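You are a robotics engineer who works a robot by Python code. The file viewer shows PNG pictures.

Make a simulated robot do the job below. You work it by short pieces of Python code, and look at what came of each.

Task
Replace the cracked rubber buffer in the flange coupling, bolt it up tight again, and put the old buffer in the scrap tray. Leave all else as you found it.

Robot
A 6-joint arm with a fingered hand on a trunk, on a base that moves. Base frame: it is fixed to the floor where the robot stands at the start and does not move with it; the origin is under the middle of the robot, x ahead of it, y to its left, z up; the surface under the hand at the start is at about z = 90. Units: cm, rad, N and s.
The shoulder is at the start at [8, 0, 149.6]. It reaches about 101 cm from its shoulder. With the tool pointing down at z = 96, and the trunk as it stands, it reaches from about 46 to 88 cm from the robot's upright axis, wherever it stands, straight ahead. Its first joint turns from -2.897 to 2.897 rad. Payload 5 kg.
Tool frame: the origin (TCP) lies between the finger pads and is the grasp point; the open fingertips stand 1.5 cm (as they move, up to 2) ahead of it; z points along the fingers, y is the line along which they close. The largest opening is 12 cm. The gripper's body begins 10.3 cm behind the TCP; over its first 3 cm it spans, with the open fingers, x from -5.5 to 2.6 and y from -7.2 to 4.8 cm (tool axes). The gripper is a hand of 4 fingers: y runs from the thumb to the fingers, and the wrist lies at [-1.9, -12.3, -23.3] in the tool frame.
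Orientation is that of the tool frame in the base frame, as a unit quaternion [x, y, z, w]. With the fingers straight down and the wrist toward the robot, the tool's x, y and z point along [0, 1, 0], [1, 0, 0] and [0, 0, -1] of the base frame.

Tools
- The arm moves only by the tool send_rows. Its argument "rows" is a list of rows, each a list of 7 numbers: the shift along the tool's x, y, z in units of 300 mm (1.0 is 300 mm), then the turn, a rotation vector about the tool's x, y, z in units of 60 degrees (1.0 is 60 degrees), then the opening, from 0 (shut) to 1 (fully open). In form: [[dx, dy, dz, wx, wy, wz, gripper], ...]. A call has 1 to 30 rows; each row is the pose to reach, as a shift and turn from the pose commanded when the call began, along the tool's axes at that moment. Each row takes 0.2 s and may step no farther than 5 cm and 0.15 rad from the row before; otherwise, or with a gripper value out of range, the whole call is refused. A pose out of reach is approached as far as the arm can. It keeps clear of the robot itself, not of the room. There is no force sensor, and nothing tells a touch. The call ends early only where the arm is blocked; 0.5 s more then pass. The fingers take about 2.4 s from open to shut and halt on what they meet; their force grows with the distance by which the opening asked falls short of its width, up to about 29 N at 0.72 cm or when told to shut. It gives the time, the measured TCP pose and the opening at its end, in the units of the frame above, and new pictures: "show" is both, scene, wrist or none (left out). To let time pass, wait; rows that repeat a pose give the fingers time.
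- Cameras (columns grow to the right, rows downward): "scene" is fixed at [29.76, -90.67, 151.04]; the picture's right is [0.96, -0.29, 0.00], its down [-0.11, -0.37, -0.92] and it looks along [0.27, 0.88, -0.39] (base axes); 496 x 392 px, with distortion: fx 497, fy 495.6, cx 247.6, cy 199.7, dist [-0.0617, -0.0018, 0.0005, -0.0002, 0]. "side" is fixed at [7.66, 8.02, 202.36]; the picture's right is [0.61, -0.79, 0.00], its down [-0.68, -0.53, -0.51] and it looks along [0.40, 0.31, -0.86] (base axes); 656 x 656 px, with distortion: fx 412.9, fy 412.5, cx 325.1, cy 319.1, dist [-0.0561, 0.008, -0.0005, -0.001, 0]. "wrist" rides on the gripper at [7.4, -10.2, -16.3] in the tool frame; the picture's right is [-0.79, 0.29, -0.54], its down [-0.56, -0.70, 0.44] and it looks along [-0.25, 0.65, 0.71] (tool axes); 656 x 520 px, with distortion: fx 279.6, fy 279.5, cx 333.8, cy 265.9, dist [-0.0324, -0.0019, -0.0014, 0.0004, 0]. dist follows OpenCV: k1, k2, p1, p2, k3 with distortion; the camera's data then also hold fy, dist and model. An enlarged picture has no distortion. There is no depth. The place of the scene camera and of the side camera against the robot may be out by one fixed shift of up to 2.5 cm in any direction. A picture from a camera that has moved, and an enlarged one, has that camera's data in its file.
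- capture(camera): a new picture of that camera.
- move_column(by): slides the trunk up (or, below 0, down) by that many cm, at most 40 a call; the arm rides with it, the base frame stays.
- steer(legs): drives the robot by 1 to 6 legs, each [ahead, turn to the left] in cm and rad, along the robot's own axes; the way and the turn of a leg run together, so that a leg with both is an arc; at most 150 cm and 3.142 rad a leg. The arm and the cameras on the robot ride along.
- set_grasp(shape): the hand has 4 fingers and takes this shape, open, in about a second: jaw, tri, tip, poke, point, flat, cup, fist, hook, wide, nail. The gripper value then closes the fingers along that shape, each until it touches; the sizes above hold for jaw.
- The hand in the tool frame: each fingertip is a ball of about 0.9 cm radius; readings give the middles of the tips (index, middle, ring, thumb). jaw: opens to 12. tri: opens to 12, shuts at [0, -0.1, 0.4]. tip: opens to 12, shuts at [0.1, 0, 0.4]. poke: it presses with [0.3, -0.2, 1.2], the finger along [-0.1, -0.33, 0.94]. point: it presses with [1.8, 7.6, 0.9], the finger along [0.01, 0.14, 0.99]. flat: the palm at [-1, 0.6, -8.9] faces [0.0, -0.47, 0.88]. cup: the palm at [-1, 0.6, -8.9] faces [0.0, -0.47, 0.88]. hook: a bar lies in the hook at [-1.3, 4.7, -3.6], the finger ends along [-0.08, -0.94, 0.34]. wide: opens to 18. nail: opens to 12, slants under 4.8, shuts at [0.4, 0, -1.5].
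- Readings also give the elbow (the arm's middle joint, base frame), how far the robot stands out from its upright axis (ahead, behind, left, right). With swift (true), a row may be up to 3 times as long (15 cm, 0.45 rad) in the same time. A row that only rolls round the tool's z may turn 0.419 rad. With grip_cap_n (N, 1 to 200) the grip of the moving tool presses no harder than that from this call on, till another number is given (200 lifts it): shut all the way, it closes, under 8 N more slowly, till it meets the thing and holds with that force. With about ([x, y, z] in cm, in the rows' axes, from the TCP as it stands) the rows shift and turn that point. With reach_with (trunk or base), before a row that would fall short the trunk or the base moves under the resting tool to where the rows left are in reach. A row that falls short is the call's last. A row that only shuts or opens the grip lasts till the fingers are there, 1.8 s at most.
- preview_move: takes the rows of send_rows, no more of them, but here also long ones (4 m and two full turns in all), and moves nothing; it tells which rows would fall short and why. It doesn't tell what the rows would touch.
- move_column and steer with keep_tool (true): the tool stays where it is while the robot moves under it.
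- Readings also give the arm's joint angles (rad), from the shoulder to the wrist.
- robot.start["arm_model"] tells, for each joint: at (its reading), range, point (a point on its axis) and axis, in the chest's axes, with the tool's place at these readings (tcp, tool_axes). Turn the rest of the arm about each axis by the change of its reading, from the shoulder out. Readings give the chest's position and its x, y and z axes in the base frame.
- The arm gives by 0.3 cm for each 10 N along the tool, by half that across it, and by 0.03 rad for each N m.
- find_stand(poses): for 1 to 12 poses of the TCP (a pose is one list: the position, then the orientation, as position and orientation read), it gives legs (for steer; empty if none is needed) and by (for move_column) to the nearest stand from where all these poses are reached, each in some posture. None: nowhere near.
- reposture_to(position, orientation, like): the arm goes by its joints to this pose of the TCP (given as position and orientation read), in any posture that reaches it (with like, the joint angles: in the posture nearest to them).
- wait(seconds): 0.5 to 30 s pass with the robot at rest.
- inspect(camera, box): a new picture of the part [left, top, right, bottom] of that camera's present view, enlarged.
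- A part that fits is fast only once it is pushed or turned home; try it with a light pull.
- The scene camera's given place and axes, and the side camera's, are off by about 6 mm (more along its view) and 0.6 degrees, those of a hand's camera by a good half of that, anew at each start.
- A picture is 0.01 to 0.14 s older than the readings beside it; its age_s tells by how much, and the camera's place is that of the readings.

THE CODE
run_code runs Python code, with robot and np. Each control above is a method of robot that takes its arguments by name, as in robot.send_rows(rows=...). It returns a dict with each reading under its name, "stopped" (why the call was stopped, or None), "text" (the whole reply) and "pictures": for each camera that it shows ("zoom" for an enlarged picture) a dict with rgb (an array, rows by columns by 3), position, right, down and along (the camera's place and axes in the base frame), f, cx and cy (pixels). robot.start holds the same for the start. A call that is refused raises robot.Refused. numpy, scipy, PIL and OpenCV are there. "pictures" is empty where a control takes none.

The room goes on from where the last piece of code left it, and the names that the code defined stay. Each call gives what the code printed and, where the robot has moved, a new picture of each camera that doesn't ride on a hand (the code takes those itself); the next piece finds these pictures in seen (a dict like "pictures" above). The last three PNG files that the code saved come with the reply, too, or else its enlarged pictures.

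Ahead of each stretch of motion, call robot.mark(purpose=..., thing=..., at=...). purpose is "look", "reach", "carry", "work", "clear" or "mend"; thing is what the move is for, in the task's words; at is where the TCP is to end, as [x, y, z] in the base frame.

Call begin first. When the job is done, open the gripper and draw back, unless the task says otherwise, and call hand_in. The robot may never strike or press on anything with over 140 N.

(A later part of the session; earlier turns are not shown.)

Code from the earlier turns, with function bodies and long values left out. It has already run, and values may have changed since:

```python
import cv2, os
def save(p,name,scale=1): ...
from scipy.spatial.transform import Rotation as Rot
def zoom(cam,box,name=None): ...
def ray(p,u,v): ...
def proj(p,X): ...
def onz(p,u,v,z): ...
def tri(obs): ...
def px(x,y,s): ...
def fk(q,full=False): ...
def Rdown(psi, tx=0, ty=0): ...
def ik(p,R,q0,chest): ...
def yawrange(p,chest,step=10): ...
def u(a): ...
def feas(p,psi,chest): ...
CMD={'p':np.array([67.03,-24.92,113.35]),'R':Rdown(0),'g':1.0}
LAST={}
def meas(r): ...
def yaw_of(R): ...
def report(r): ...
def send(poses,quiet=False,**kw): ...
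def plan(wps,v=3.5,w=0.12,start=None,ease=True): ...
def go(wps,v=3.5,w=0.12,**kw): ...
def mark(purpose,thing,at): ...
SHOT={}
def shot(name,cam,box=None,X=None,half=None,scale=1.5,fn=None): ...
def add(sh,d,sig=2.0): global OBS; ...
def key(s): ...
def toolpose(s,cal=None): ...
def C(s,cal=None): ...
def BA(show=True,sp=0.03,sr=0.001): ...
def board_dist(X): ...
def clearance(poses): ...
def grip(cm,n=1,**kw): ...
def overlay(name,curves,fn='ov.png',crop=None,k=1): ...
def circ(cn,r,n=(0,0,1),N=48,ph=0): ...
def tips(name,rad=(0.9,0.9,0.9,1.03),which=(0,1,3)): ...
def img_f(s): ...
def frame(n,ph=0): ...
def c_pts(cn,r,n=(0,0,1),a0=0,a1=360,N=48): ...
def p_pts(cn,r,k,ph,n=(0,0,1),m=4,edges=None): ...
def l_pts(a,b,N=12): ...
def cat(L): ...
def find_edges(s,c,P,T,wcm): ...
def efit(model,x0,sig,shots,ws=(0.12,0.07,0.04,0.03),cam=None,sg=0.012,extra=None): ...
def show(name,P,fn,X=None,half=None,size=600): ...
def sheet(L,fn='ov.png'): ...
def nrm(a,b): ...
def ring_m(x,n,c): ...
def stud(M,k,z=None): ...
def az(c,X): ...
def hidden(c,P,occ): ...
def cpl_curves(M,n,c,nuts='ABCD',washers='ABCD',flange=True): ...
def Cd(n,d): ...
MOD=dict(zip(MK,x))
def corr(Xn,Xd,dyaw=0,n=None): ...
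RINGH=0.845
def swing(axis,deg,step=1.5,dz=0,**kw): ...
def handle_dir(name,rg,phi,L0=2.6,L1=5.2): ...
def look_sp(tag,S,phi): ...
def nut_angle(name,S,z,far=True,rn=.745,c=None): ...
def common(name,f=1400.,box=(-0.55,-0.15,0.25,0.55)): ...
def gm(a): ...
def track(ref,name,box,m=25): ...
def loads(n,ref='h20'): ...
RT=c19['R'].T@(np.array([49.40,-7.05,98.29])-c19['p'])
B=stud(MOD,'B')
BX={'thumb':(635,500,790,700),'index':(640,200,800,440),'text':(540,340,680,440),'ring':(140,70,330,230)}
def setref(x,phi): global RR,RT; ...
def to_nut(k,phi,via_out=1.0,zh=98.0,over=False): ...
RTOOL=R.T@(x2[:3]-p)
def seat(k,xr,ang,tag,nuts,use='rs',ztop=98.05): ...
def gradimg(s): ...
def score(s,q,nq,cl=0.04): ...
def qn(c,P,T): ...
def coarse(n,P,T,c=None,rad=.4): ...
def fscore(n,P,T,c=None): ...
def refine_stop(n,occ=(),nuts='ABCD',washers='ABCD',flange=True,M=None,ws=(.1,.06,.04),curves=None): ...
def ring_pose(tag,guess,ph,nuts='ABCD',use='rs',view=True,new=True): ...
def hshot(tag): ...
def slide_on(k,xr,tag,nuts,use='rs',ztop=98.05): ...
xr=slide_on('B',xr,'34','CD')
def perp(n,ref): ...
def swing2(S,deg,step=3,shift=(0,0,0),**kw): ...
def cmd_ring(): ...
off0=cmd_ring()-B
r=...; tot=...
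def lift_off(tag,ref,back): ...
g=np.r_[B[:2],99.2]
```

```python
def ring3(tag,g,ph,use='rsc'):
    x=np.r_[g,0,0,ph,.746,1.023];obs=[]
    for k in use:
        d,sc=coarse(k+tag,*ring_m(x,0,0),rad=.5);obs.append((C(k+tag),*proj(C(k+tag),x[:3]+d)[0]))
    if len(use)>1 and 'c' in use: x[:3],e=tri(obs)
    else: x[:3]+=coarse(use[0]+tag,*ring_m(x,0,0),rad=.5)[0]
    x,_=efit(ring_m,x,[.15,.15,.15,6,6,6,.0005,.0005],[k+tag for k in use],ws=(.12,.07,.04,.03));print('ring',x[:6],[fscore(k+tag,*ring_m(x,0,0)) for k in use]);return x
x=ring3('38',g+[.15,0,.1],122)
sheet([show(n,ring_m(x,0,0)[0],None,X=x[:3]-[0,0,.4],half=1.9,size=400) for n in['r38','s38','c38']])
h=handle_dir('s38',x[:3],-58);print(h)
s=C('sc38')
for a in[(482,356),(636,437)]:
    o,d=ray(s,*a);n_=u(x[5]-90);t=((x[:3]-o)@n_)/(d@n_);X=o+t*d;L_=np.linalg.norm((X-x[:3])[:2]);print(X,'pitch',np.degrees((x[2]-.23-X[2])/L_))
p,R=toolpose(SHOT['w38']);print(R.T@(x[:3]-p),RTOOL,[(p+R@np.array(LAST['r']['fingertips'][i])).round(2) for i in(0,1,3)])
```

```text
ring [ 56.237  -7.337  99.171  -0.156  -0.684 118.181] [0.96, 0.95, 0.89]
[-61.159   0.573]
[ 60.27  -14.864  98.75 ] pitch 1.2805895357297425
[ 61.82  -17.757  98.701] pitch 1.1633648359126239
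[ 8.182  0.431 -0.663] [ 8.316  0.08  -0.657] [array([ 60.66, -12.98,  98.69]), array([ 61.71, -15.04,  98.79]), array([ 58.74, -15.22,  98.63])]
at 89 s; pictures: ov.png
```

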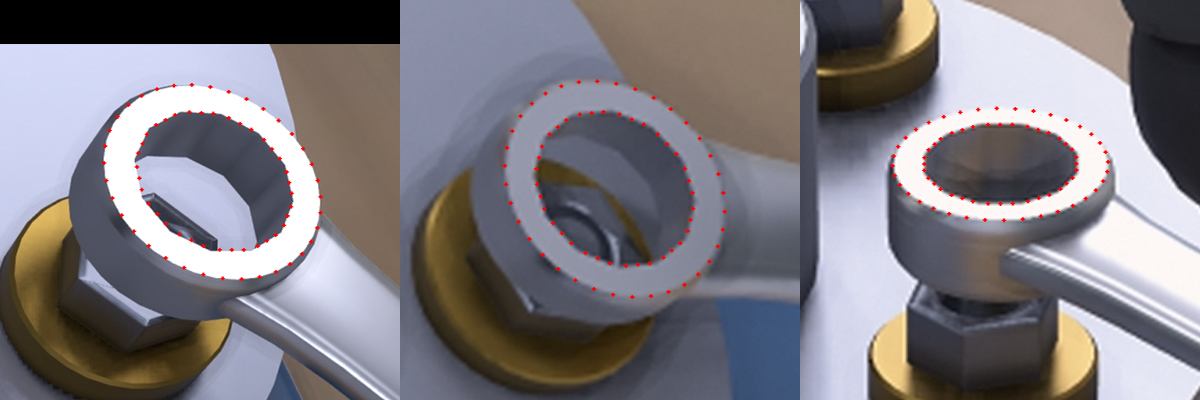

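```python
setref(x,-61.5);p,R=toolpose(SHOT['w38']);RTOOL=R.T@(x[:3]-p)
Cc=stud(MOD,'C')
r=to_nut('C',-63.3,via_out=1.1)
xr=ring_pose('39',np.r_[Cc[:2],98.0+RINGH],56.7,nuts='D',use='rsc');print('off',xr[:3]-Cc)
hshot('39');perp('h39','h37b')
```

```text
clear wrist/hand/cam [28.013  2.605 27.556] ik err 0.0 q end [ 0.346  0.177  0.     1.853  0.454 -1.493 -0.787]
t 91.3 p [60.09 -8.15 98.93] dp [-0.163 -0.032 -0.023] drot(deg,base) [-0.12  0.19  0.1 ] yaw 29.1 grip 0.85 STOP: None
stop [-0.003 -0.041 -0.098  0.005 -0.002 -0.002] (0.92, 0.92) 
 ring(hand) [56.486 -0.802 98.879]  ring(w) [56.351 -0.841 98.843 -0.689 -1.133 57.467] 1.0
   s wants shift [-0.035 -0.006 -0.019] 0.98
   c wants shift [-0.03   0.023  0.033] 1.0
 ring rsc [56.313 -0.848 98.886 -0.217 -0.698 57.569] [0.87, 0.94, 1.0]
off [-0.108 -0.063  0.937]
h39 text along 0.8 across 3.2 | ring along -1.1 across 10.0 | thumb along 3.0 across 0.4
at 91 s; pictures: scene, side, ov.png
```

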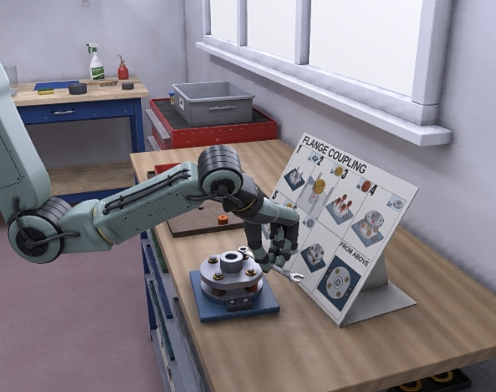

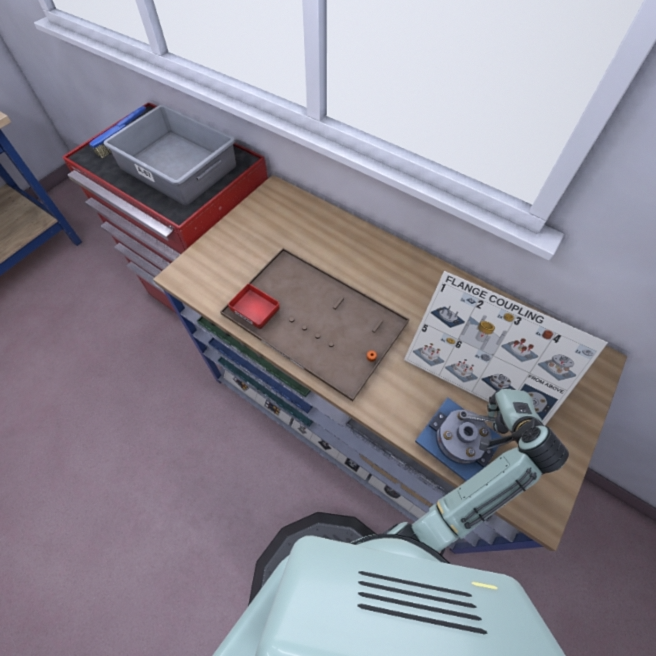

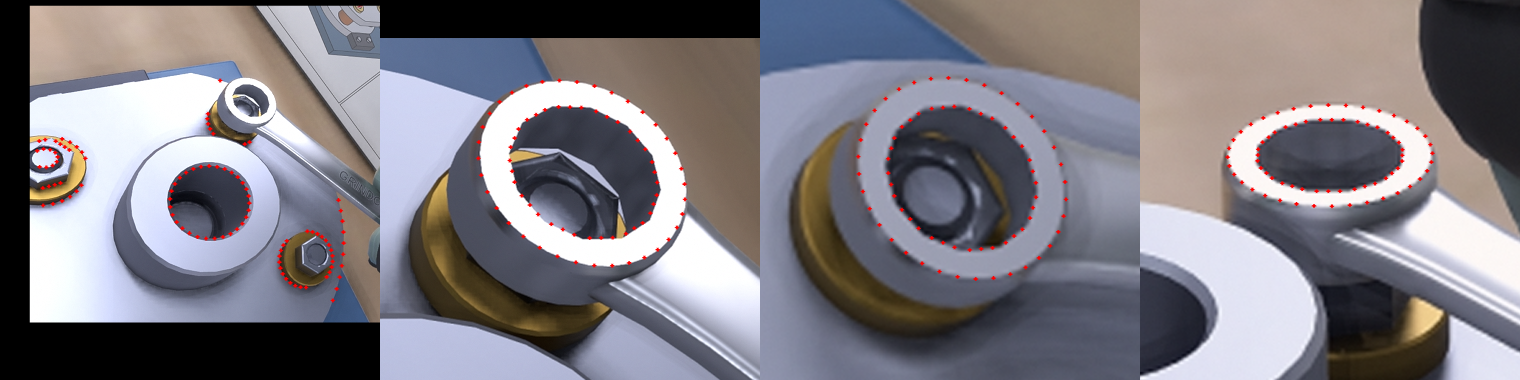

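```python
def centre(k,xr,ang,tag,nuts,use):
    global RTOOL
    S=stud(MOD,k);da=(ang-xr[5]+15)%30-15
    p,R=corr(xr[:3],[S[0],S[1],98.74],da if abs(da)>1.2 else 0)
    mark('work','nut',p);go([(p,R,None)],v=.2,quiet=True)
    xr=ring_pose(tag,[S[0],S[1],98.74],ang,nuts=nuts,use=use,view=False);print('off',xr[:3]-S);return xr
p,R=toolpose(SHOT['w39']);RTOOL=R.T@(xr[:3]-p)
xr=centre('C',xr,56.7,'40','D','rsc')
assert np.linalg.norm(xr[:2]-Cc[:2])<0.06
xr=slide_on('C',xr,'41','D',use='rsc')
```

```text
stop [ 0.041 -0.106  0.039  0.004 -0.002 -0.002] (0.91, 0.92) 
 ring(hand) [56.478 -0.852 98.894]  ring(w) [56.385 -0.792 98.731 -0.443 -1.022 57.307] 1.0
   s wants shift [-0.012 -0.012 -0.01 ] 0.97
   c wants shift [-0.019  0.015  0.021] 1.0
 ring rsc [56.372 -0.799 98.753 -0.183 -0.752 57.836] [0.98, 0.95, 1.0]
off [-0.049 -0.014  0.805]
t 93.3 p [60.42 -8.13 98.18] dp [ 0.02  -0.086  0.076] drot(deg,base) [-0.02  0.13  0.1 ] yaw 29.1 grip 0.86 STOP: None
stop [-0.103 -0.021 -0.022  0.003 -0.001 -0.004] (0.87, 0.92) 
 ring(hand) [56.551 -0.803 98.21 ]  ring(w) [56.466 -0.815 98.073 -0.328 -1.183 57.698] 0.97
   s wants shift [-0.023  0.    -0.011] 0.95
   c wants shift [-0.017  0.005  0.001] 0.91
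 ring rsc [56.447 -0.811 98.086 -0.009 -0.894 57.918] [0.85, 0.94, 0.9]
off [ 0.026 -0.026  0.138]
h41d {'thumb': (0.2, 0.1), 'index': (0.1, -0.0), 'text': (0.1, 0.3), 'ring': (-0.5, 0.3)}
at 93 s; pictures: scene, side, ov.png
```

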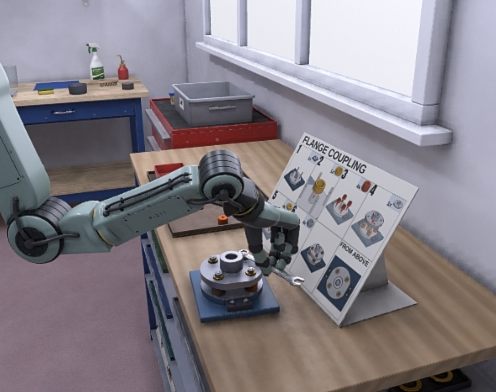

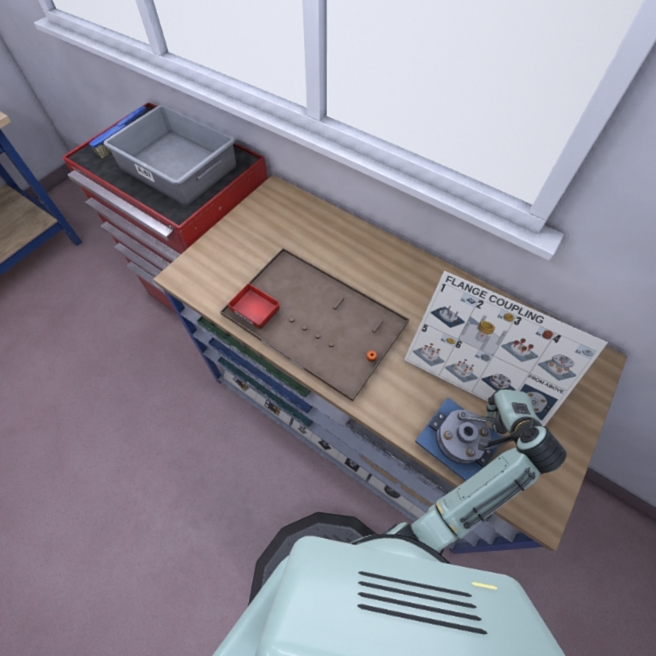

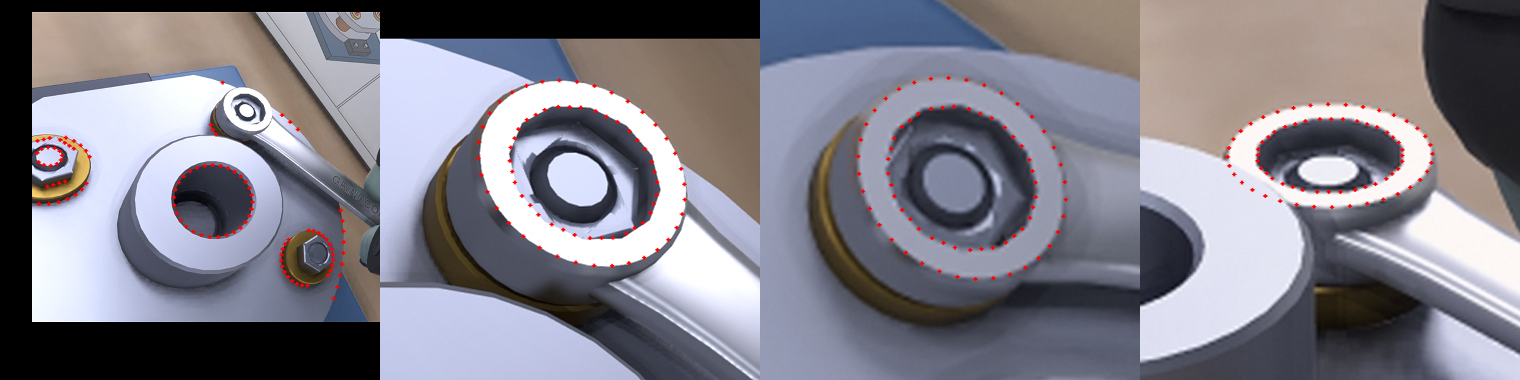

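```python
for ph in(-40,-35,-30,-26,-22,-18):
    d1=min(board_dist(np.r_[Cc[:2],z]+L_*u(ph)+l*u(ph+90)) for L_,l in((16.2,1.2),(16.2,-.5),(15.2,1.5),(14.4,1.4)) for z in(97.2,97.9))
    R=Rot.from_euler('z',ph+62.3,degrees=True).as_matrix();ax=np.r_[Cc[:2],0];p=ax+R@(CMD['p']-ax);R=R@CMD['R']
    d2=min(board_dist(p+R@np.array(v)) for v in((-2.3,7.6,-3),(-2.3,4.5,0),(-4.6,6,-3),(2.3,8,-4),(-6,6,-10),(-2.3,2.3,1.3)))
    print(ph,round(d1,2),round(d2,2))
```

```text
-40 2.09 3.46
-35 1.3 3.13
-30 0.6 2.88
-26 0.14 2.75
-22 0.11 2.68
-18 0.12 2.66
at 93 s; pictures: none, as the robot has not moved
```

```python
r=swing2(cmd_ring(),12,2,quiet=True);hshot('42a');perp('h42a','h41')
r=swing2(cmd_ring(),18,2.5,quiet=True);hshot('42b');perp('h42b','h41')
look_sp('42',Cc,-32.5);print(nut_angle('s42',Cc,97.8))
def ease(back,up=0.25):
    S=cmd_ring();p0,R0_=CMD['p'].copy(),CMD['R'].copy();ax=np.r_[S[:2],0];L=[]
    for a,z in((.4,0),(.8,0),(1.15,0),(1,.3),(1,.65),(1,1)):
        Rz=Rot.from_euler('z',back*a,degrees=True).as_matrix();L.append((ax+Rz@(p0-ax)+[0,0,z*up],Rz@R0_,0))
    mark('clear','spanner',L[-1][0]+[0,0,.9]);send(L,quiet=True)
ease(-5)
hshot('43');perp('h43','h41')
xr=ring_pose('43',np.r_[Cc[:2],98.3],143,nuts='D',use='rsc');print('off',xr[:3]-Cc,nut_angle('s43',Cc,97.8))
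```

```text
h42a text along -2.2 across 2.0 | ring along -2.5 across 3.1 | thumb along -3.3 across -2.7
h42b text along -11.3 across 28.6 | ring along 11.5 across -7.2 | thumb along -7.5 across 34.5
ring [ 56.47   -0.798  98.032  -8.965   2.945 146.784] handle dir -34.6 (0.50) hand-90 -31.0 [[1.07, 0.73, 0.4], [-1.05, 0.46, 0.55], [-3.31, -0.85, -7.06], [0.05, -0.55, 0.26]]
(25.5, 1.21)
h43 text along -7.5 across 34.5 | ring along 9.7 across -1.5 | thumb along -33.4 across -5.8
stop [-0.044  0.006 -0.073  0.005  0.003 -0.001] (0.81, 0.91) 
 ring(hand) [56.412 -0.854 98.239]  ring(w) [ 56.522  -0.861  98.254   6.518  -4.85  141.222] 1.0
   s wants shift [-0.022  0.024 -0.002] 0.69
   c wants shift [-0.019 -0.001 -0.014] 0.99
 ring rsc [ 56.519  -0.851  98.237   6.894  -4.992 141.191] [0.97, 0.69, 0.99]
off [ 0.098 -0.066  0.288] (17.5, 1.2)
at 99 s; pictures: scene, side, ov.png
```

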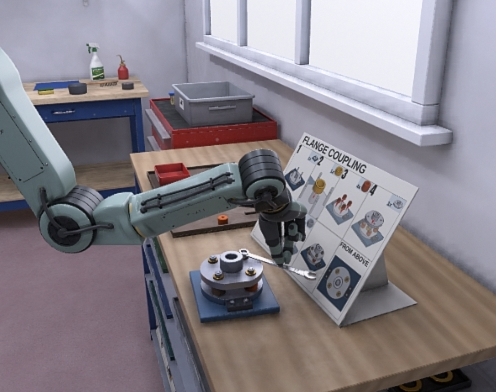

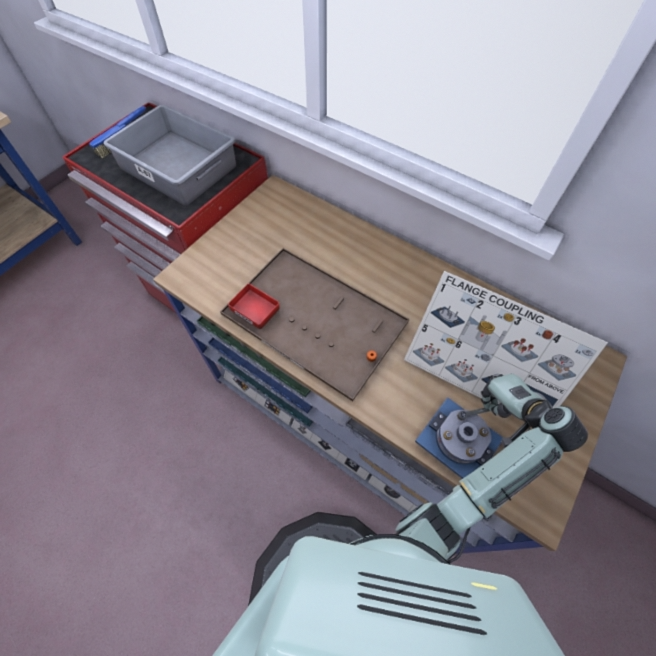

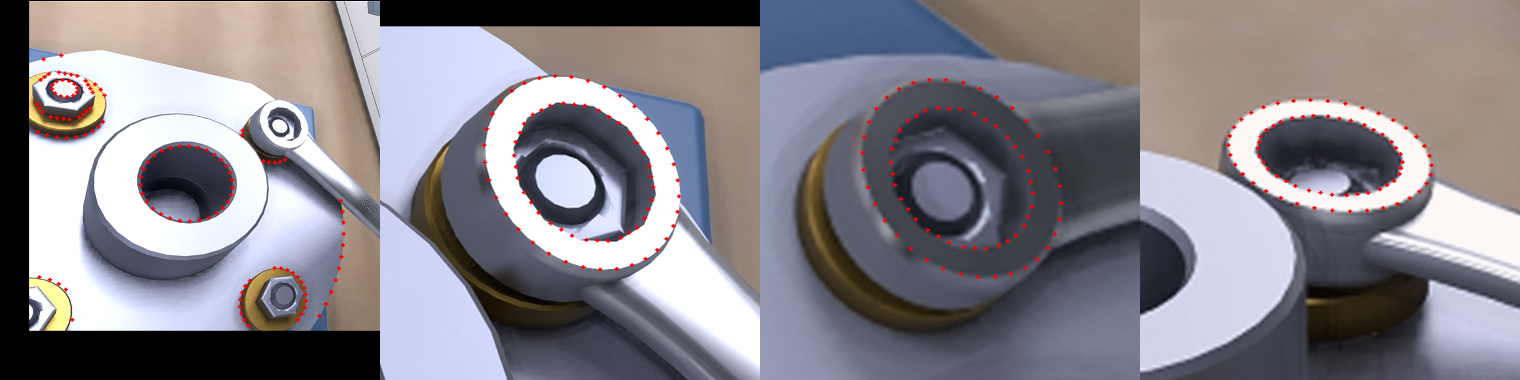

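```python
shot('sc43','scene',X=Cc+8*u(-39)+[0,0,-.5],half=8.5,scale=2,fn='a')
shot('w43h','wrist',X=Cc+6*u(-39)+[0,0,-1],half=6,fn='b')
```

```text
at 99 s; pictures: a.png, b.png
```

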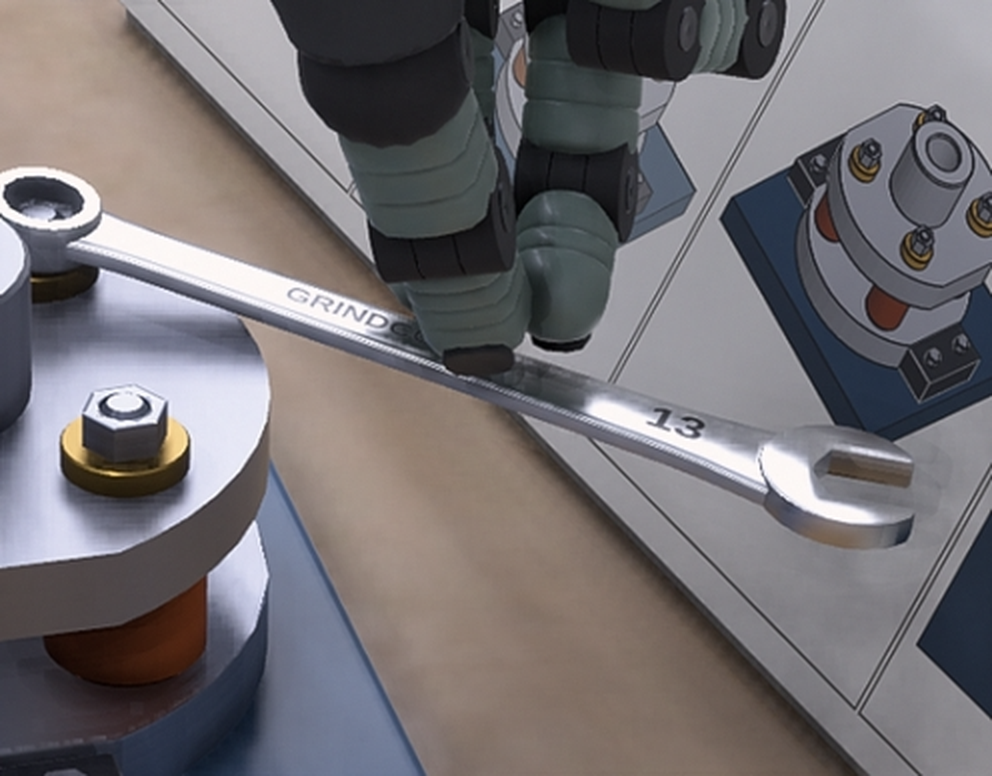

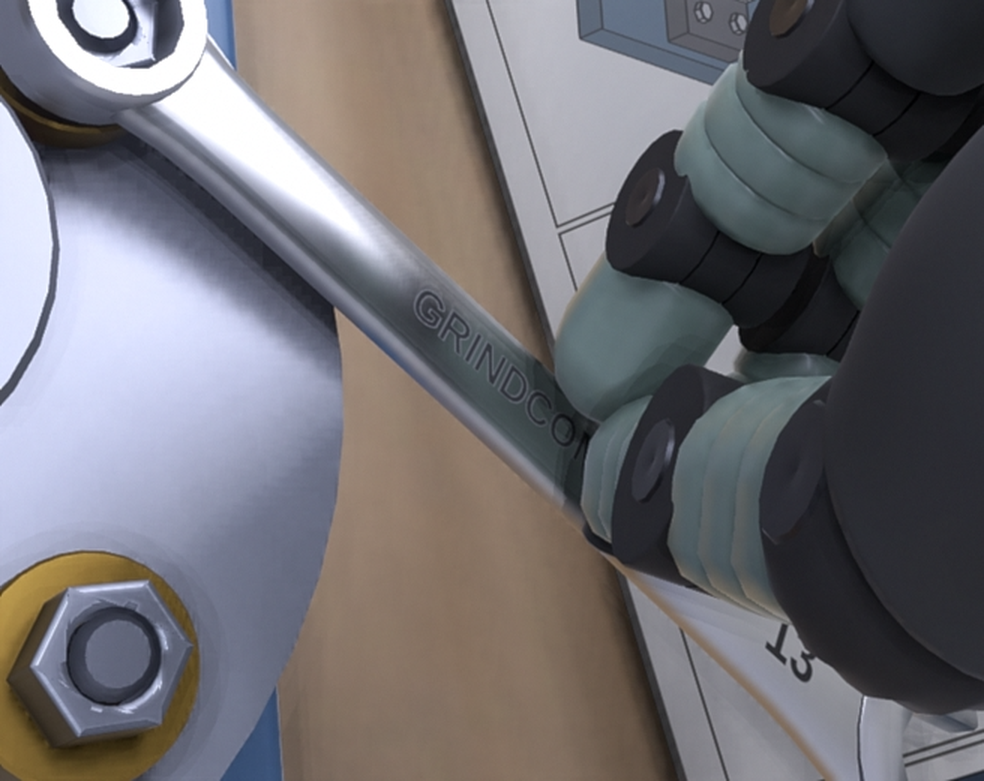

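```python
c,s=C('w43h'),C('sc43')
G,e=tri([(c,430,308),(s,299,296)]);T13,e2=tri([(c,789,654),(s,676,424)]);print(G,e,T13,e2)
hd=(T13-G)/np.linalg.norm(T13-G);phi=np.degrees(np.arctan2(hd[1],hd[0]));dr=-np.degrees(np.arcsin(hd[2]));print(phi,dr)
rc=xr[:3]-[0,0,.23];print('from ring',np.degrees(np.arctan2(*(T13-rc)[1::-1])),np.degrees(np.arcsin((rc-T13)[2]/np.linalg.norm(T13-rc))),np.linalg.norm(G-rc),np.linalg.norm(T13-rc))
for a in((912,462),(908,520)):
    X=onz(s,*a,(rc+16*hd)[2]+.05);print(X,board_dist(X),np.linalg.norm(X-rc),(X-rc)@u(phi+90))
```

```text
[60.287 -3.929 97.315] [0.01, 0.01] [65.589 -8.415 96.337] [0.02, 0.02]
-40.23351136030039 8.01143404753205
from ring -39.824239370132794 8.046994362064254 4.91458630345767 11.927292266339377
[69.342 -9.954 95.827] 1.589553510091518 15.875790829885725 1.3329364758456983
[ 68.529 -11.636  95.827] 2.4632885084228135 16.287914623170657 -0.4760020501936528
at 99 s; pictures: none, as the robot has not moved
```

```python
def hand_clear(p,R): return round(min(board_dist(p+R@np.array(v)) for v in((-2.3,8.2,-3),(-2.3,5.3,0),(-4.6,6,-3),(2.3,8.5,-4),(-6,6,-10),(-2.3,3.2,1.3))),2)
def regrasp_pose(rc,phi,dr,L=8.3,depth=0.2,ref=None):
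    hd=u(phi)*np.cos(np.radians(dr))+[0,0,-np.sin(np.radians(dr))]
    R=Rot.from_rotvec(u(phi+90)*np.radians(dr)).as_matrix()@Rdown(phi+90,tx=-2.5)
    pt=rc+L*hd+R[:,2]*0.19
    tcp=pt-R@np.array([0,-0.05,depth])
    if ref: tcp=tcp+SHOT[ref]['cmd']['p']-toolpose(SHOT[ref])[0]
    return tcp,R,pt,hd
print(SHOT['w43']['cmd']['p']-toolpose(SHOT['w43'])[0])
tcp,R,pt,hd=regrasp_pose(rc,-39.9,8.05,ref='w43');print(tcp,hand_clear(tcp,R));clearance([(tcp,R,0)])
mark('mend','spanner',tcp)
p0=CMD['p'].copy()
r=send(plan([(p0+[0,0,.25],None,1.2),(tcp+R@[0,0,-1.6],R,2.3),(tcp,R,2.3)],v=[.5,.6,.5],w=.06));print(r['fingertips'])
shot('w44','wrist',X=Cc+3*u(-40),half=7.5,fn='a');shot('sc44','scene',X=pt,half=6,scale=2,fn='b')
```

```text
[0.204 0.177 0.167]
[63.061 -5.909 97.024] 1.79
clear wrist/hand/cam [18.595  1.687 23.61 ] ik err 0.0 q end [ 0.367  0.423  0.     1.416  0.695 -1.674 -1.057]
t 101.1 p [62.98 -5.89 96.91] dp [-0.081  0.019 -0.114] drot(deg,base) [-0.2   0.25 -0.  ] yaw 49.7 grip 2.26 STOP: None
[[1.16, 2.0, 0.52], [-1.06, 2.0, 0.5], [-3.28, -0.85, -6.56], [0.0, -2.06, 0.3]]
at 101 s; pictures: scene, side, a.png, b.png
```

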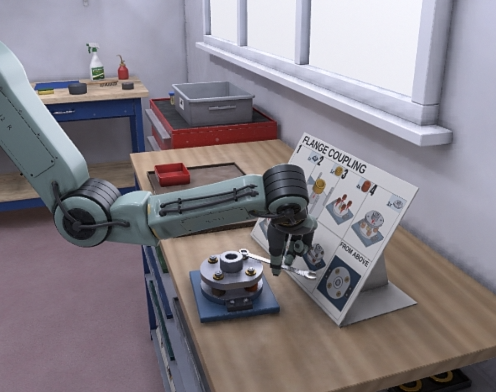

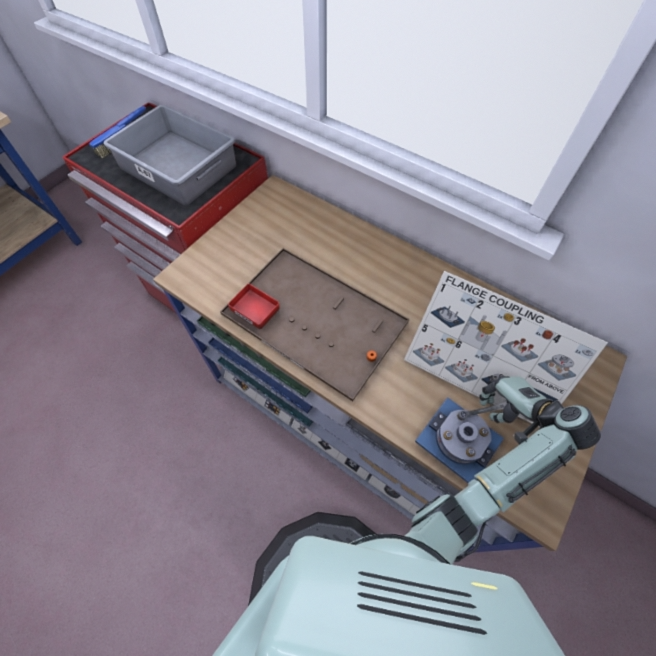

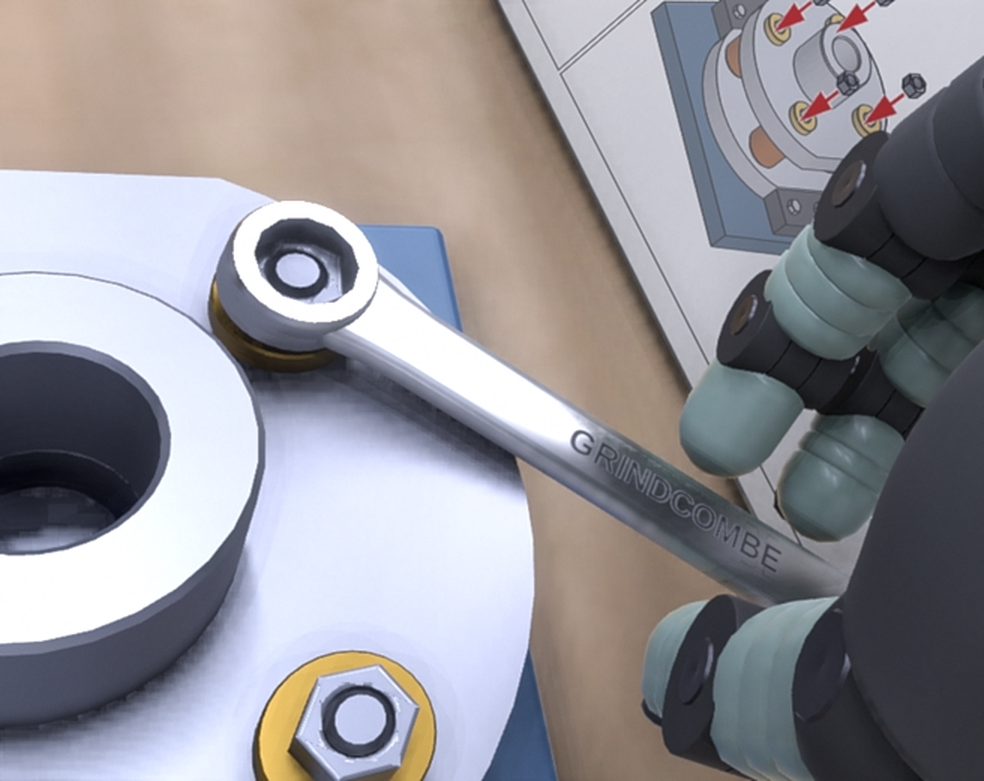

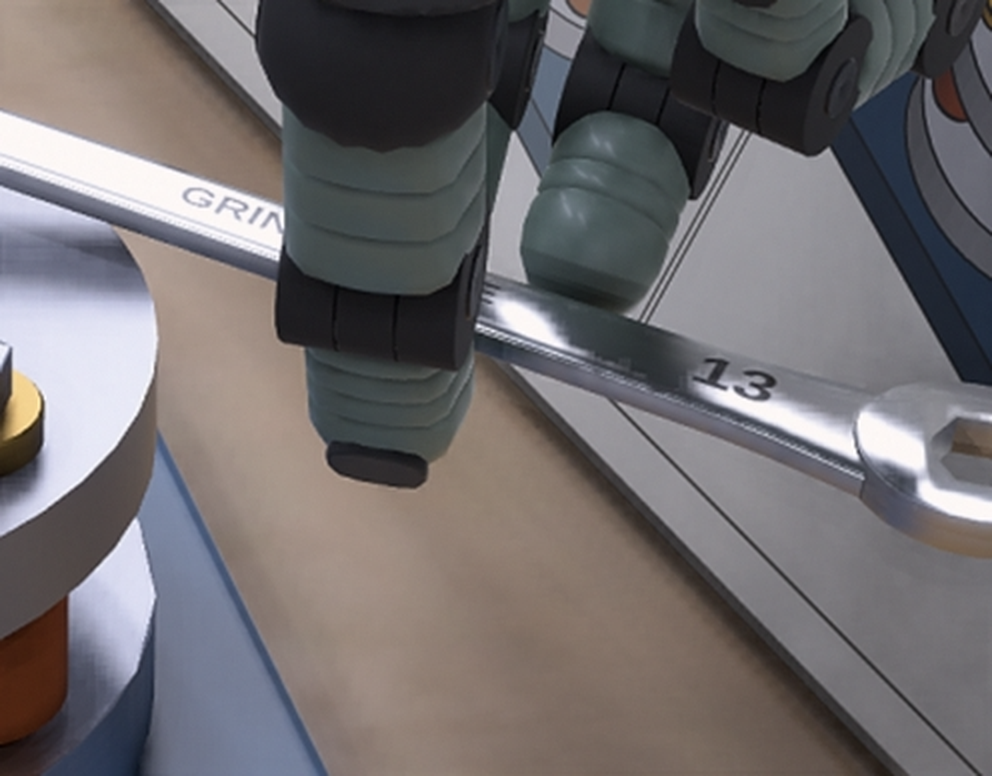

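```python
print(refine_stop('w44',[(Cc,1.3,97.1,98.3)]+[(Cc+d*u(-40),.9,96.8,98) for d in np.arange(1,14,.8)],nuts=''),SHOT['w44']['score'])
c,s=C('w44'),C('sc44');p,R=toolpose(SHOT['w44'])
G2,e=tri([(c,584,440),(s,197,199)]);m,e2=tri([(c,831,491),(s,597,243)]);print(G2,e,m,e2)
print('G tool',R.T@(G2-p),'mid tool',R.T@(m-p),'handle centre tool',R.T@(pt-p),R.T@hd)
```

```text
[ 0.018 -0.024 -0.167  0.002  0.001 -0.003] (0.99, 0.99)
[60.293 -3.881 97.285] [0.03, 0.03] [65.036 -5.206 96.563] [0.01, 0.01]
G tool [ 3.421 -0.186 -0.06 ] mid tool [-1.117  1.853  0.092] handle centre tool [ 0.013 -0.267  0.078] [-1.     0.004 -0.003]
at 101 s; pictures: none, as the robot has not moved
```

```python
mark('mend','spanner',CMD['p']+[0,0,1])
r=go([(CMD['p']+CMD['R']@[0,-.05,.22],None,None)],v=.2,quiet=True)
r=grip(0,grip_cap_n=6)
r=grip(0,grip_cap_n=13)
hshot('45')
piv=xr[:3]-[0,0,.5];p0,R0_=CMD['p'].copy(),CMD['R'].copy();L=[]
for f in(.2,.4,.6,.8,1):
    Rp=Rot.from_rotvec(-u(-39.9+90)*np.radians(8.0*f)).as_matrix();L.append((piv+Rp@(p0-piv)+[0,0,-.08*f],Rp@R0_,0))
r=send(L)
hshot('46');perp('h46','h45')
RTOOL=np.array([8.3,-.2,-.5])
xr=ring_pose('46',np.r_[Cc[:2],98.2],140,nuts='D',use='rsc');print('off',xr[:3]-Cc,nut_angle('s46',Cc,97.8))
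shot('sc46','scene',X=Cc+7.5*u(-39)+[0,0,0],half=8.5,scale=2,fn='a')
```

```text
t 103.1 p [63.06 -6.12 96.71] dp [ 0.049 -0.2   -0.094] drot(deg,base) [-0.2   0.25 -0.  ] yaw 49.7 grip 0.92 STOP: None
  tips [1.19, 1.31, 0.42] [-0.04, -1.64, 0.31]
t 103.8 p [63.04 -6.12 96.71] dp [ 0.029 -0.2   -0.094] drot(deg,base) [-0.2   0.25 -0.  ] yaw 49.7 grip 0.85 STOP: None
  tips [1.1, 1.23, 0.54] [0.08, -1.57, 0.31]
t 105.2 p [63.13 -5.94 97.85] dp [ 0.081  0.012 -0.029] drot(deg,base) [-0.04 -0.23  0.02] yaw 50.1 grip 0.86 STOP: None
h46 text along 1.6 across -0.3 | ring along 1.4 across 0.4 | thumb along 2.2 across -0.2
stop [-0.11  -0.14  -0.289  0.008  0.009 -0.002] (0.92, 0.94) 
 ring(hand) [56.523 -0.917 98.129]  ring(w) [ 56.491  -0.794  98.238   1.178  -0.759 140.752] 0.99
   s wants shift [-0.023  0.001 -0.011] 0.96
   c wants shift [-0.018  0.014  0.02 ] 1.0
 ring rsc [ 56.473  -0.807  98.263   1.698  -0.61  140.974] [0.94, 0.94, 1.0]
off [ 0.052 -0.022  0.314] (28.0, 1.16)
at 105 s; pictures: scene, side, ov.png, a.png
```

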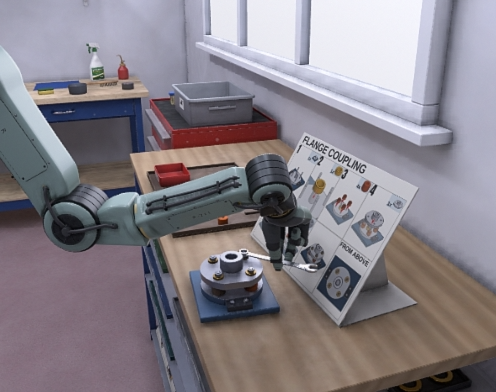

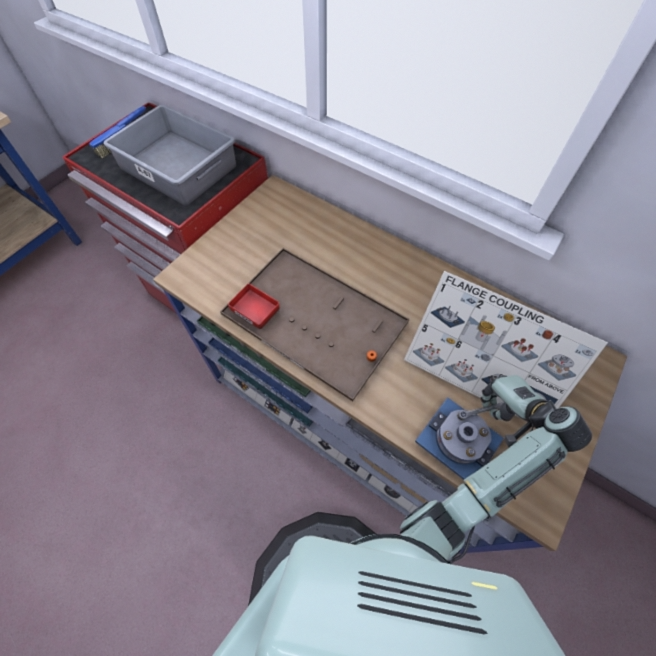

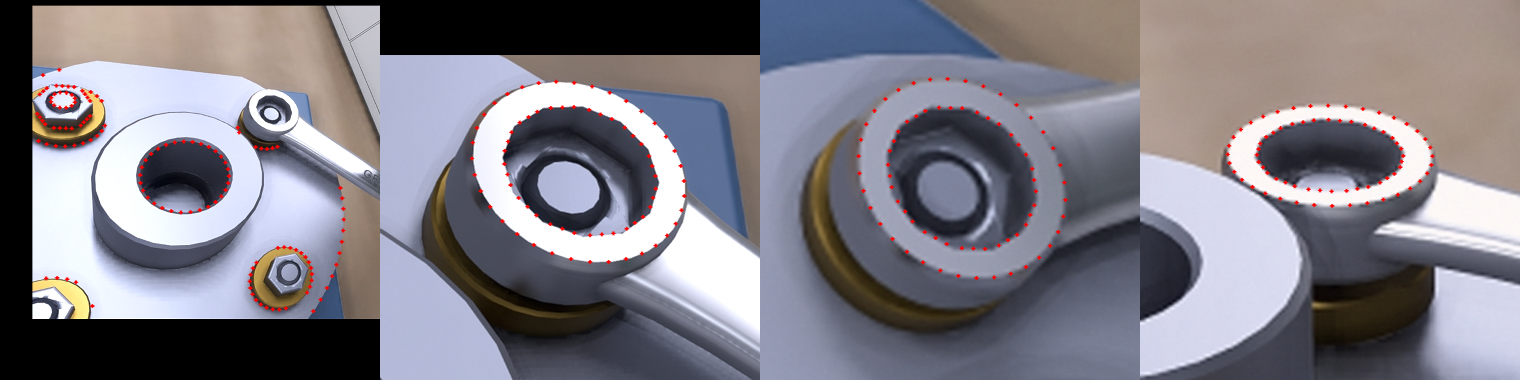

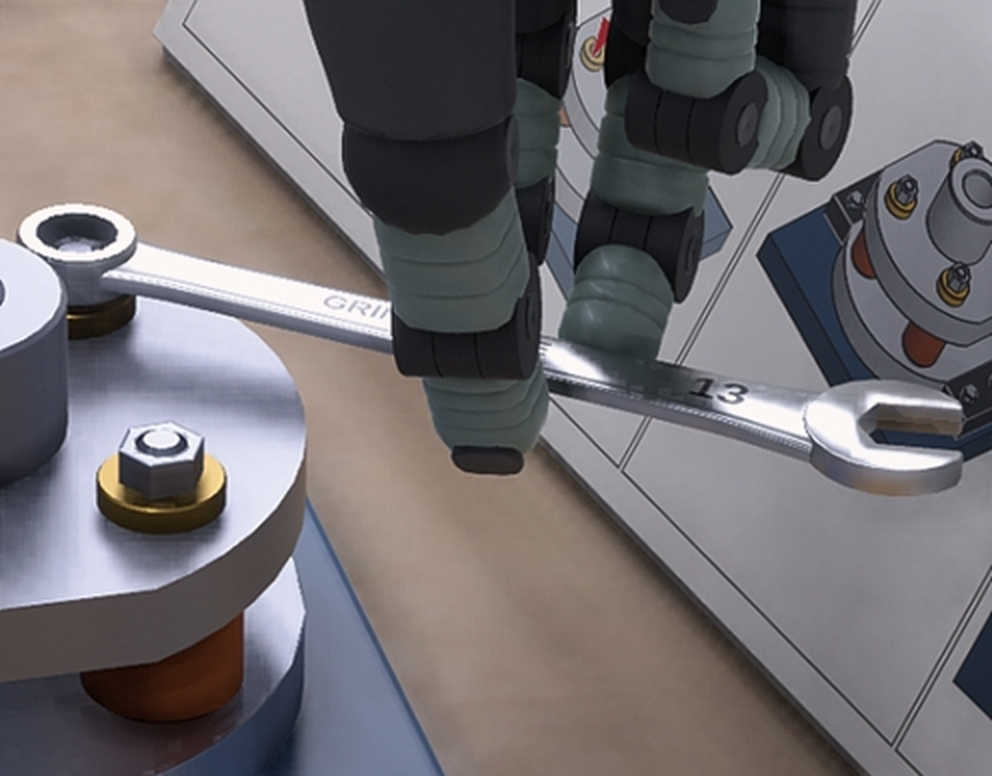

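```python
setref(xr,-39.1);p,R=toolpose(SHOT['w46']);RTOOL=R.T@(xr[:3]-p);print(RT,RTOOL)
r=swing2(cmd_ring(),8,1.6,shift=[-.03,.01,-.1],quiet=True);hshot('47');perp('h47','h46')
ease(-4.5)
hshot('48');perp('h48','h46')
xr=ring_pose('48',np.r_[Cc[:2],98.4],144.5,nuts='D',use='rsc');print('off',xr[:3]-Cc,nut_angle('s48',Cc,97.8),nut_angle('r48',Cc,97.8))
```

```text
[ 8.346 -0.254 -0.389] [ 8.411 -0.142 -0.63 ]
h47 text along -0.3 across 0.3 | ring along -0.0 across 0.4 | thumb along -0.1 across 0.2
h48 text along 0.7 across 0.7 | ring along 1.3 across 2.6 | thumb along 0.6 across 0.2
stop [-0.127  0.009 -0.199  0.005  0.004 -0.002] (0.88, 0.92) 
 ring(hand) [56.346 -0.617 98.464]  ring(w) [ 56.464  -0.808  98.338   1.062  -0.289 144.076] 0.99
   s wants shift [-0.045  0.03  -0.01 ] 0.96
   c wants shift [-0.024 -0.004 -0.025] 1.0
 ring rsc [ 56.462  -0.78   98.285   1.144  -0.269 144.252] [0.68, 0.93, 1.0]
off [0.041 0.005 0.336] (34.0, 1.16) (25.0, 1.18)
at 108 s; pictures: scene, side, ov.png
```

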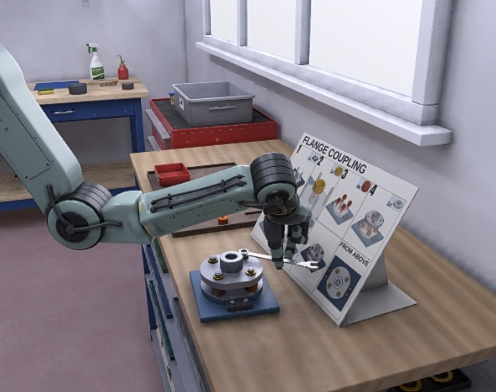

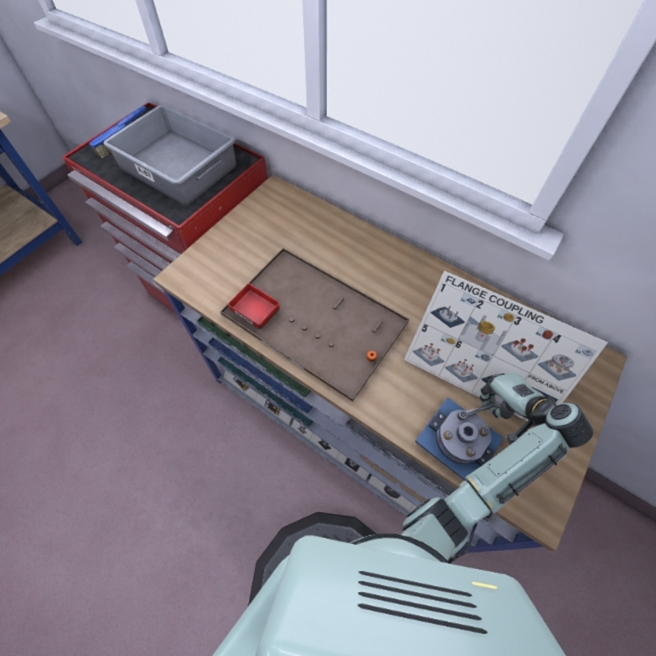

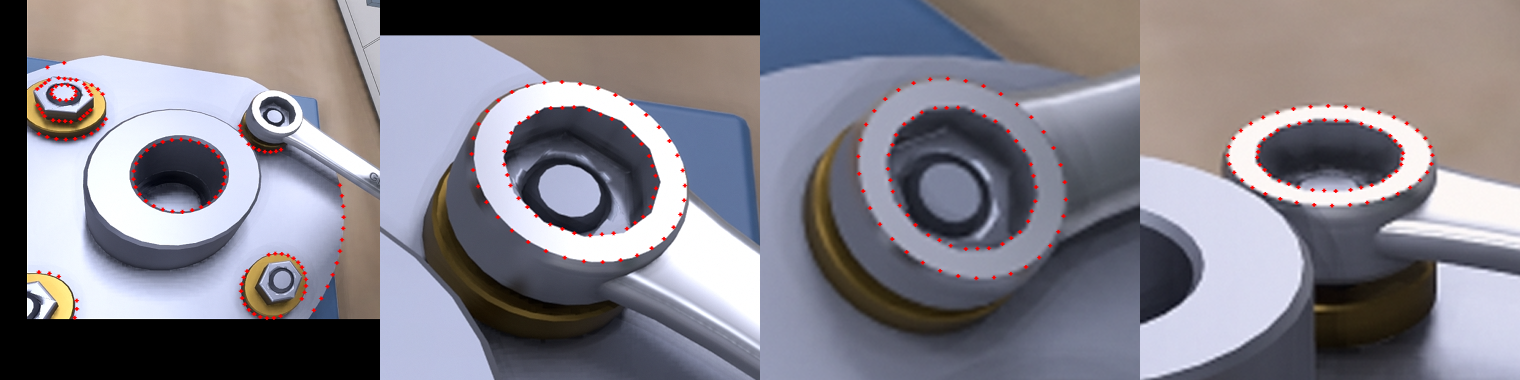

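```python
def rock_up(dz,amp=1.5,n=4):
    S=cmd_ring();p0,R0_=CMD['p'].copy(),CMD['R'].copy();ax=np.r_[S[:2],0];L=[]
    for i in range(1,n+1):
        a=0 if i==n else amp*(-1)**i;Rz=Rot.from_euler('z',a,degrees=True).as_matrix();L.append((ax+Rz@(p0-ax)+[0,0,dz*i/n],Rz@R0_,0))
    send(L,quiet=True)
mark('clear','spanner',CMD['p']+[0,0,.65])
rock_up(0.65,n=5)
hshot('49');perp('h49','h46')
xr=ring_pose('49',np.r_[Cc[:2],99.0],144.5,nuts='D',use='rsc');print('off',xr[:3]-Cc,nut_angle('s49',Cc,97.8),nut_angle('r49',Cc,97.8))
```

```text
h49 text along 1.3 across -1.1 | ring along 1.7 across -3.2 | thumb along 0.6 across 0.1
stop [-0.005  0.027 -0.17   0.006  0.003 -0.003] (0.84, 0.92) 
 ring(hand) [56.438 -0.708 99.066]  ring(w) [ 56.469  -0.816  99.024   1.246  -0.758 144.517] 1.0
   s wants shift [-0.023  0.003 -0.01 ] 0.96
   c wants shift [-0.035  0.02   0.021] 1.0
 ring rsc [ 56.45   -0.81   99.036   1.337  -0.506 144.519] [0.74, 0.94, 1.0]
off [ 0.029 -0.025  1.088] (27.0, 1.1) (12.5, 1.23)
at 109 s; pictures: scene, side, ov.png
```

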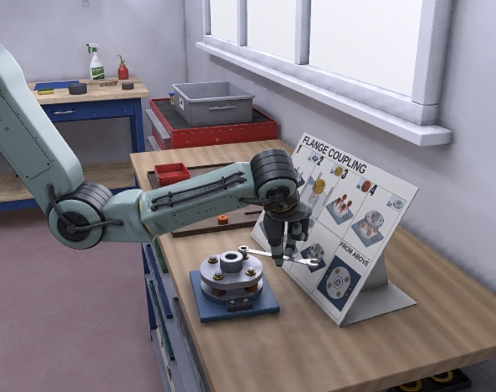

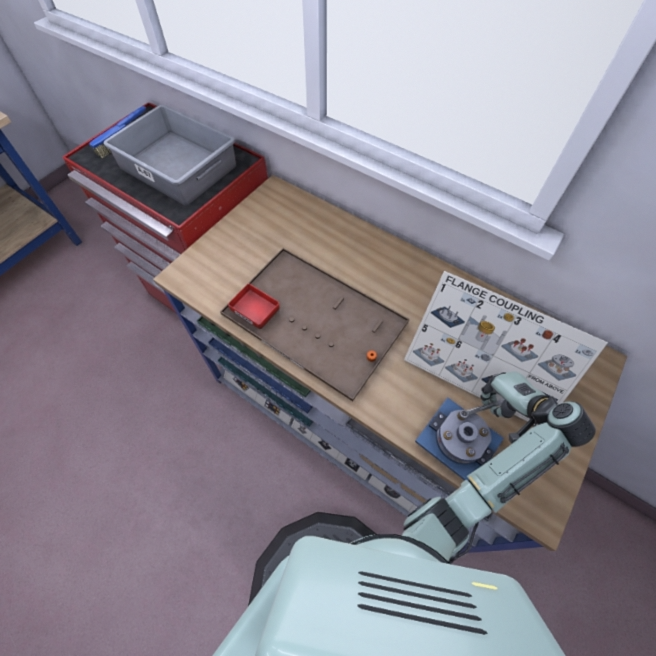

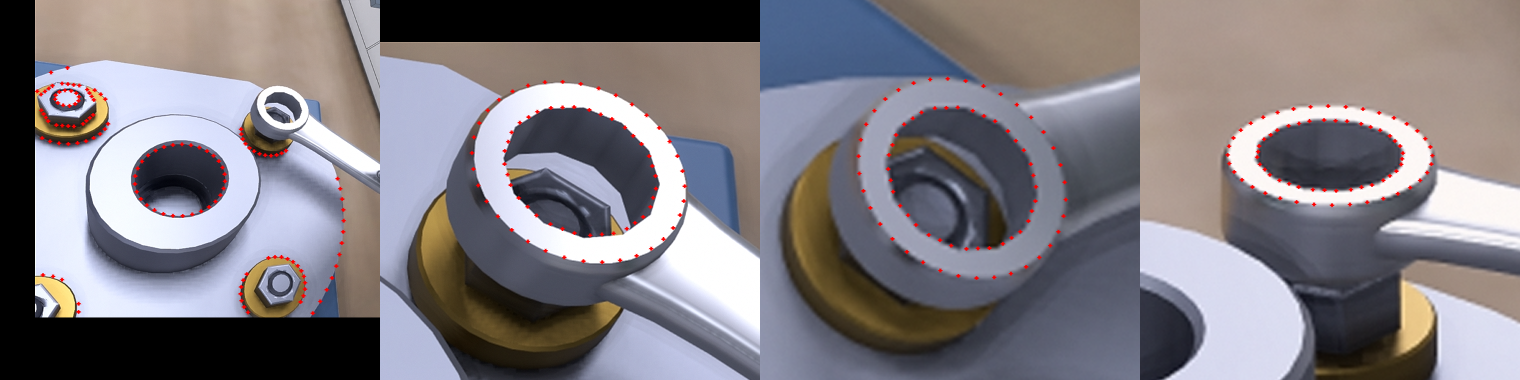

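```python
def unshow(name,X,half,size,pt):
    s=SHOT[name];c=C(s);k=s['scale'];cen=(proj(c,X)[0]+.5)/k-.5;h=half*s['f']/((X-c['position'])@c['along']);z=size/(2*h)
    q=(np.array(pt)-size/2)/z+cen;return (q+.5)*k-.5
X=xr[:3]-[0,0,.4]
for n,pts in(('s49',[(185,147),(228,182)]),('r49',[(165,169),(229,207)])):
    for pt_ in pts:
        Y=onz(C(n),*unshow(n,X,1.9,380,pt_),97.81)-Cc;print(n,np.degrees(np.arctan2(Y[1],Y[0]))%60,np.hypot(*Y[:2]))
for k,n in(('A','sc31'),('B','sc46')): print(k,nut_angle(n,stud(MOD,k),97.83,far=False))
```

```text
s49 11.852652765919819 0.7958350176472757
s49 33.862419521138236 0.7956729353607326
r49 23.885321610658067 0.7187629818357008
r49 23.253717344506924 0.754904189177731
A (34.0, 1.08)
B (46.5, 1.04)
at 109 s; pictures: none, as the robot has not moved
```

```python
p,R=corr(xr[:3],[Cc[0]+.025,Cc[1]-.02,98.78],113.7-144.5,nrm(1.337+.8,-0.506-.6))
piv=xr[:3];L=[];p0,R0_=CMD['p'].copy(),CMD['R'].copy();rt=R0_.T@(piv-p0);rv=Rot.from_matrix(R@R0_.T).as_rotvec();e1=p+R@rt
for s_ in(.1,.27,.47,.68,.86,.97,1):
    Ri=Rot.from_rotvec(rv*s_).as_matrix()@R0_;L.append((piv+(e1-piv)*s_**3-Ri@rt,Ri,0))
mark('work','nut',p);r=send(L)
p_,R_=toolpose(SHOT['w49']);RTOOL=R_.T@(xr[:3]-p_)
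xr=ring_pose('50',np.r_[Cc[:2],98.78],113.7,nuts='D',use='rsc');print('off',xr[:3]-Cc)
```

```text
t 111.2 p [59.99 -8.41 98.6 ] dp [ 0.056 -0.025 -0.169] drot(deg,base) [-0.08  0.02 -0.01] yaw 22.9 grip 0.75 STOP: None
stop [ 0.029 -0.081 -0.02   0.006 -0.001 -0.003] (0.83, 0.93) 
 ring(hand) [56.58  -0.871 98.867]  ring(w) [ 56.6    -0.814  98.86   -1.138   0.733 112.578] 0.99
   s wants shift [-0.022  0.026 -0.001] 0.99
   c wants shift [-0.035  0.004 -0.013] 0.73
 ring rsc [ 56.586  -0.788  98.854  -0.977   0.679 112.345] [0.54, 0.97, 0.7]
off [ 0.165 -0.003  0.905]
at 111 s; pictures: scene, side, ov.png
```

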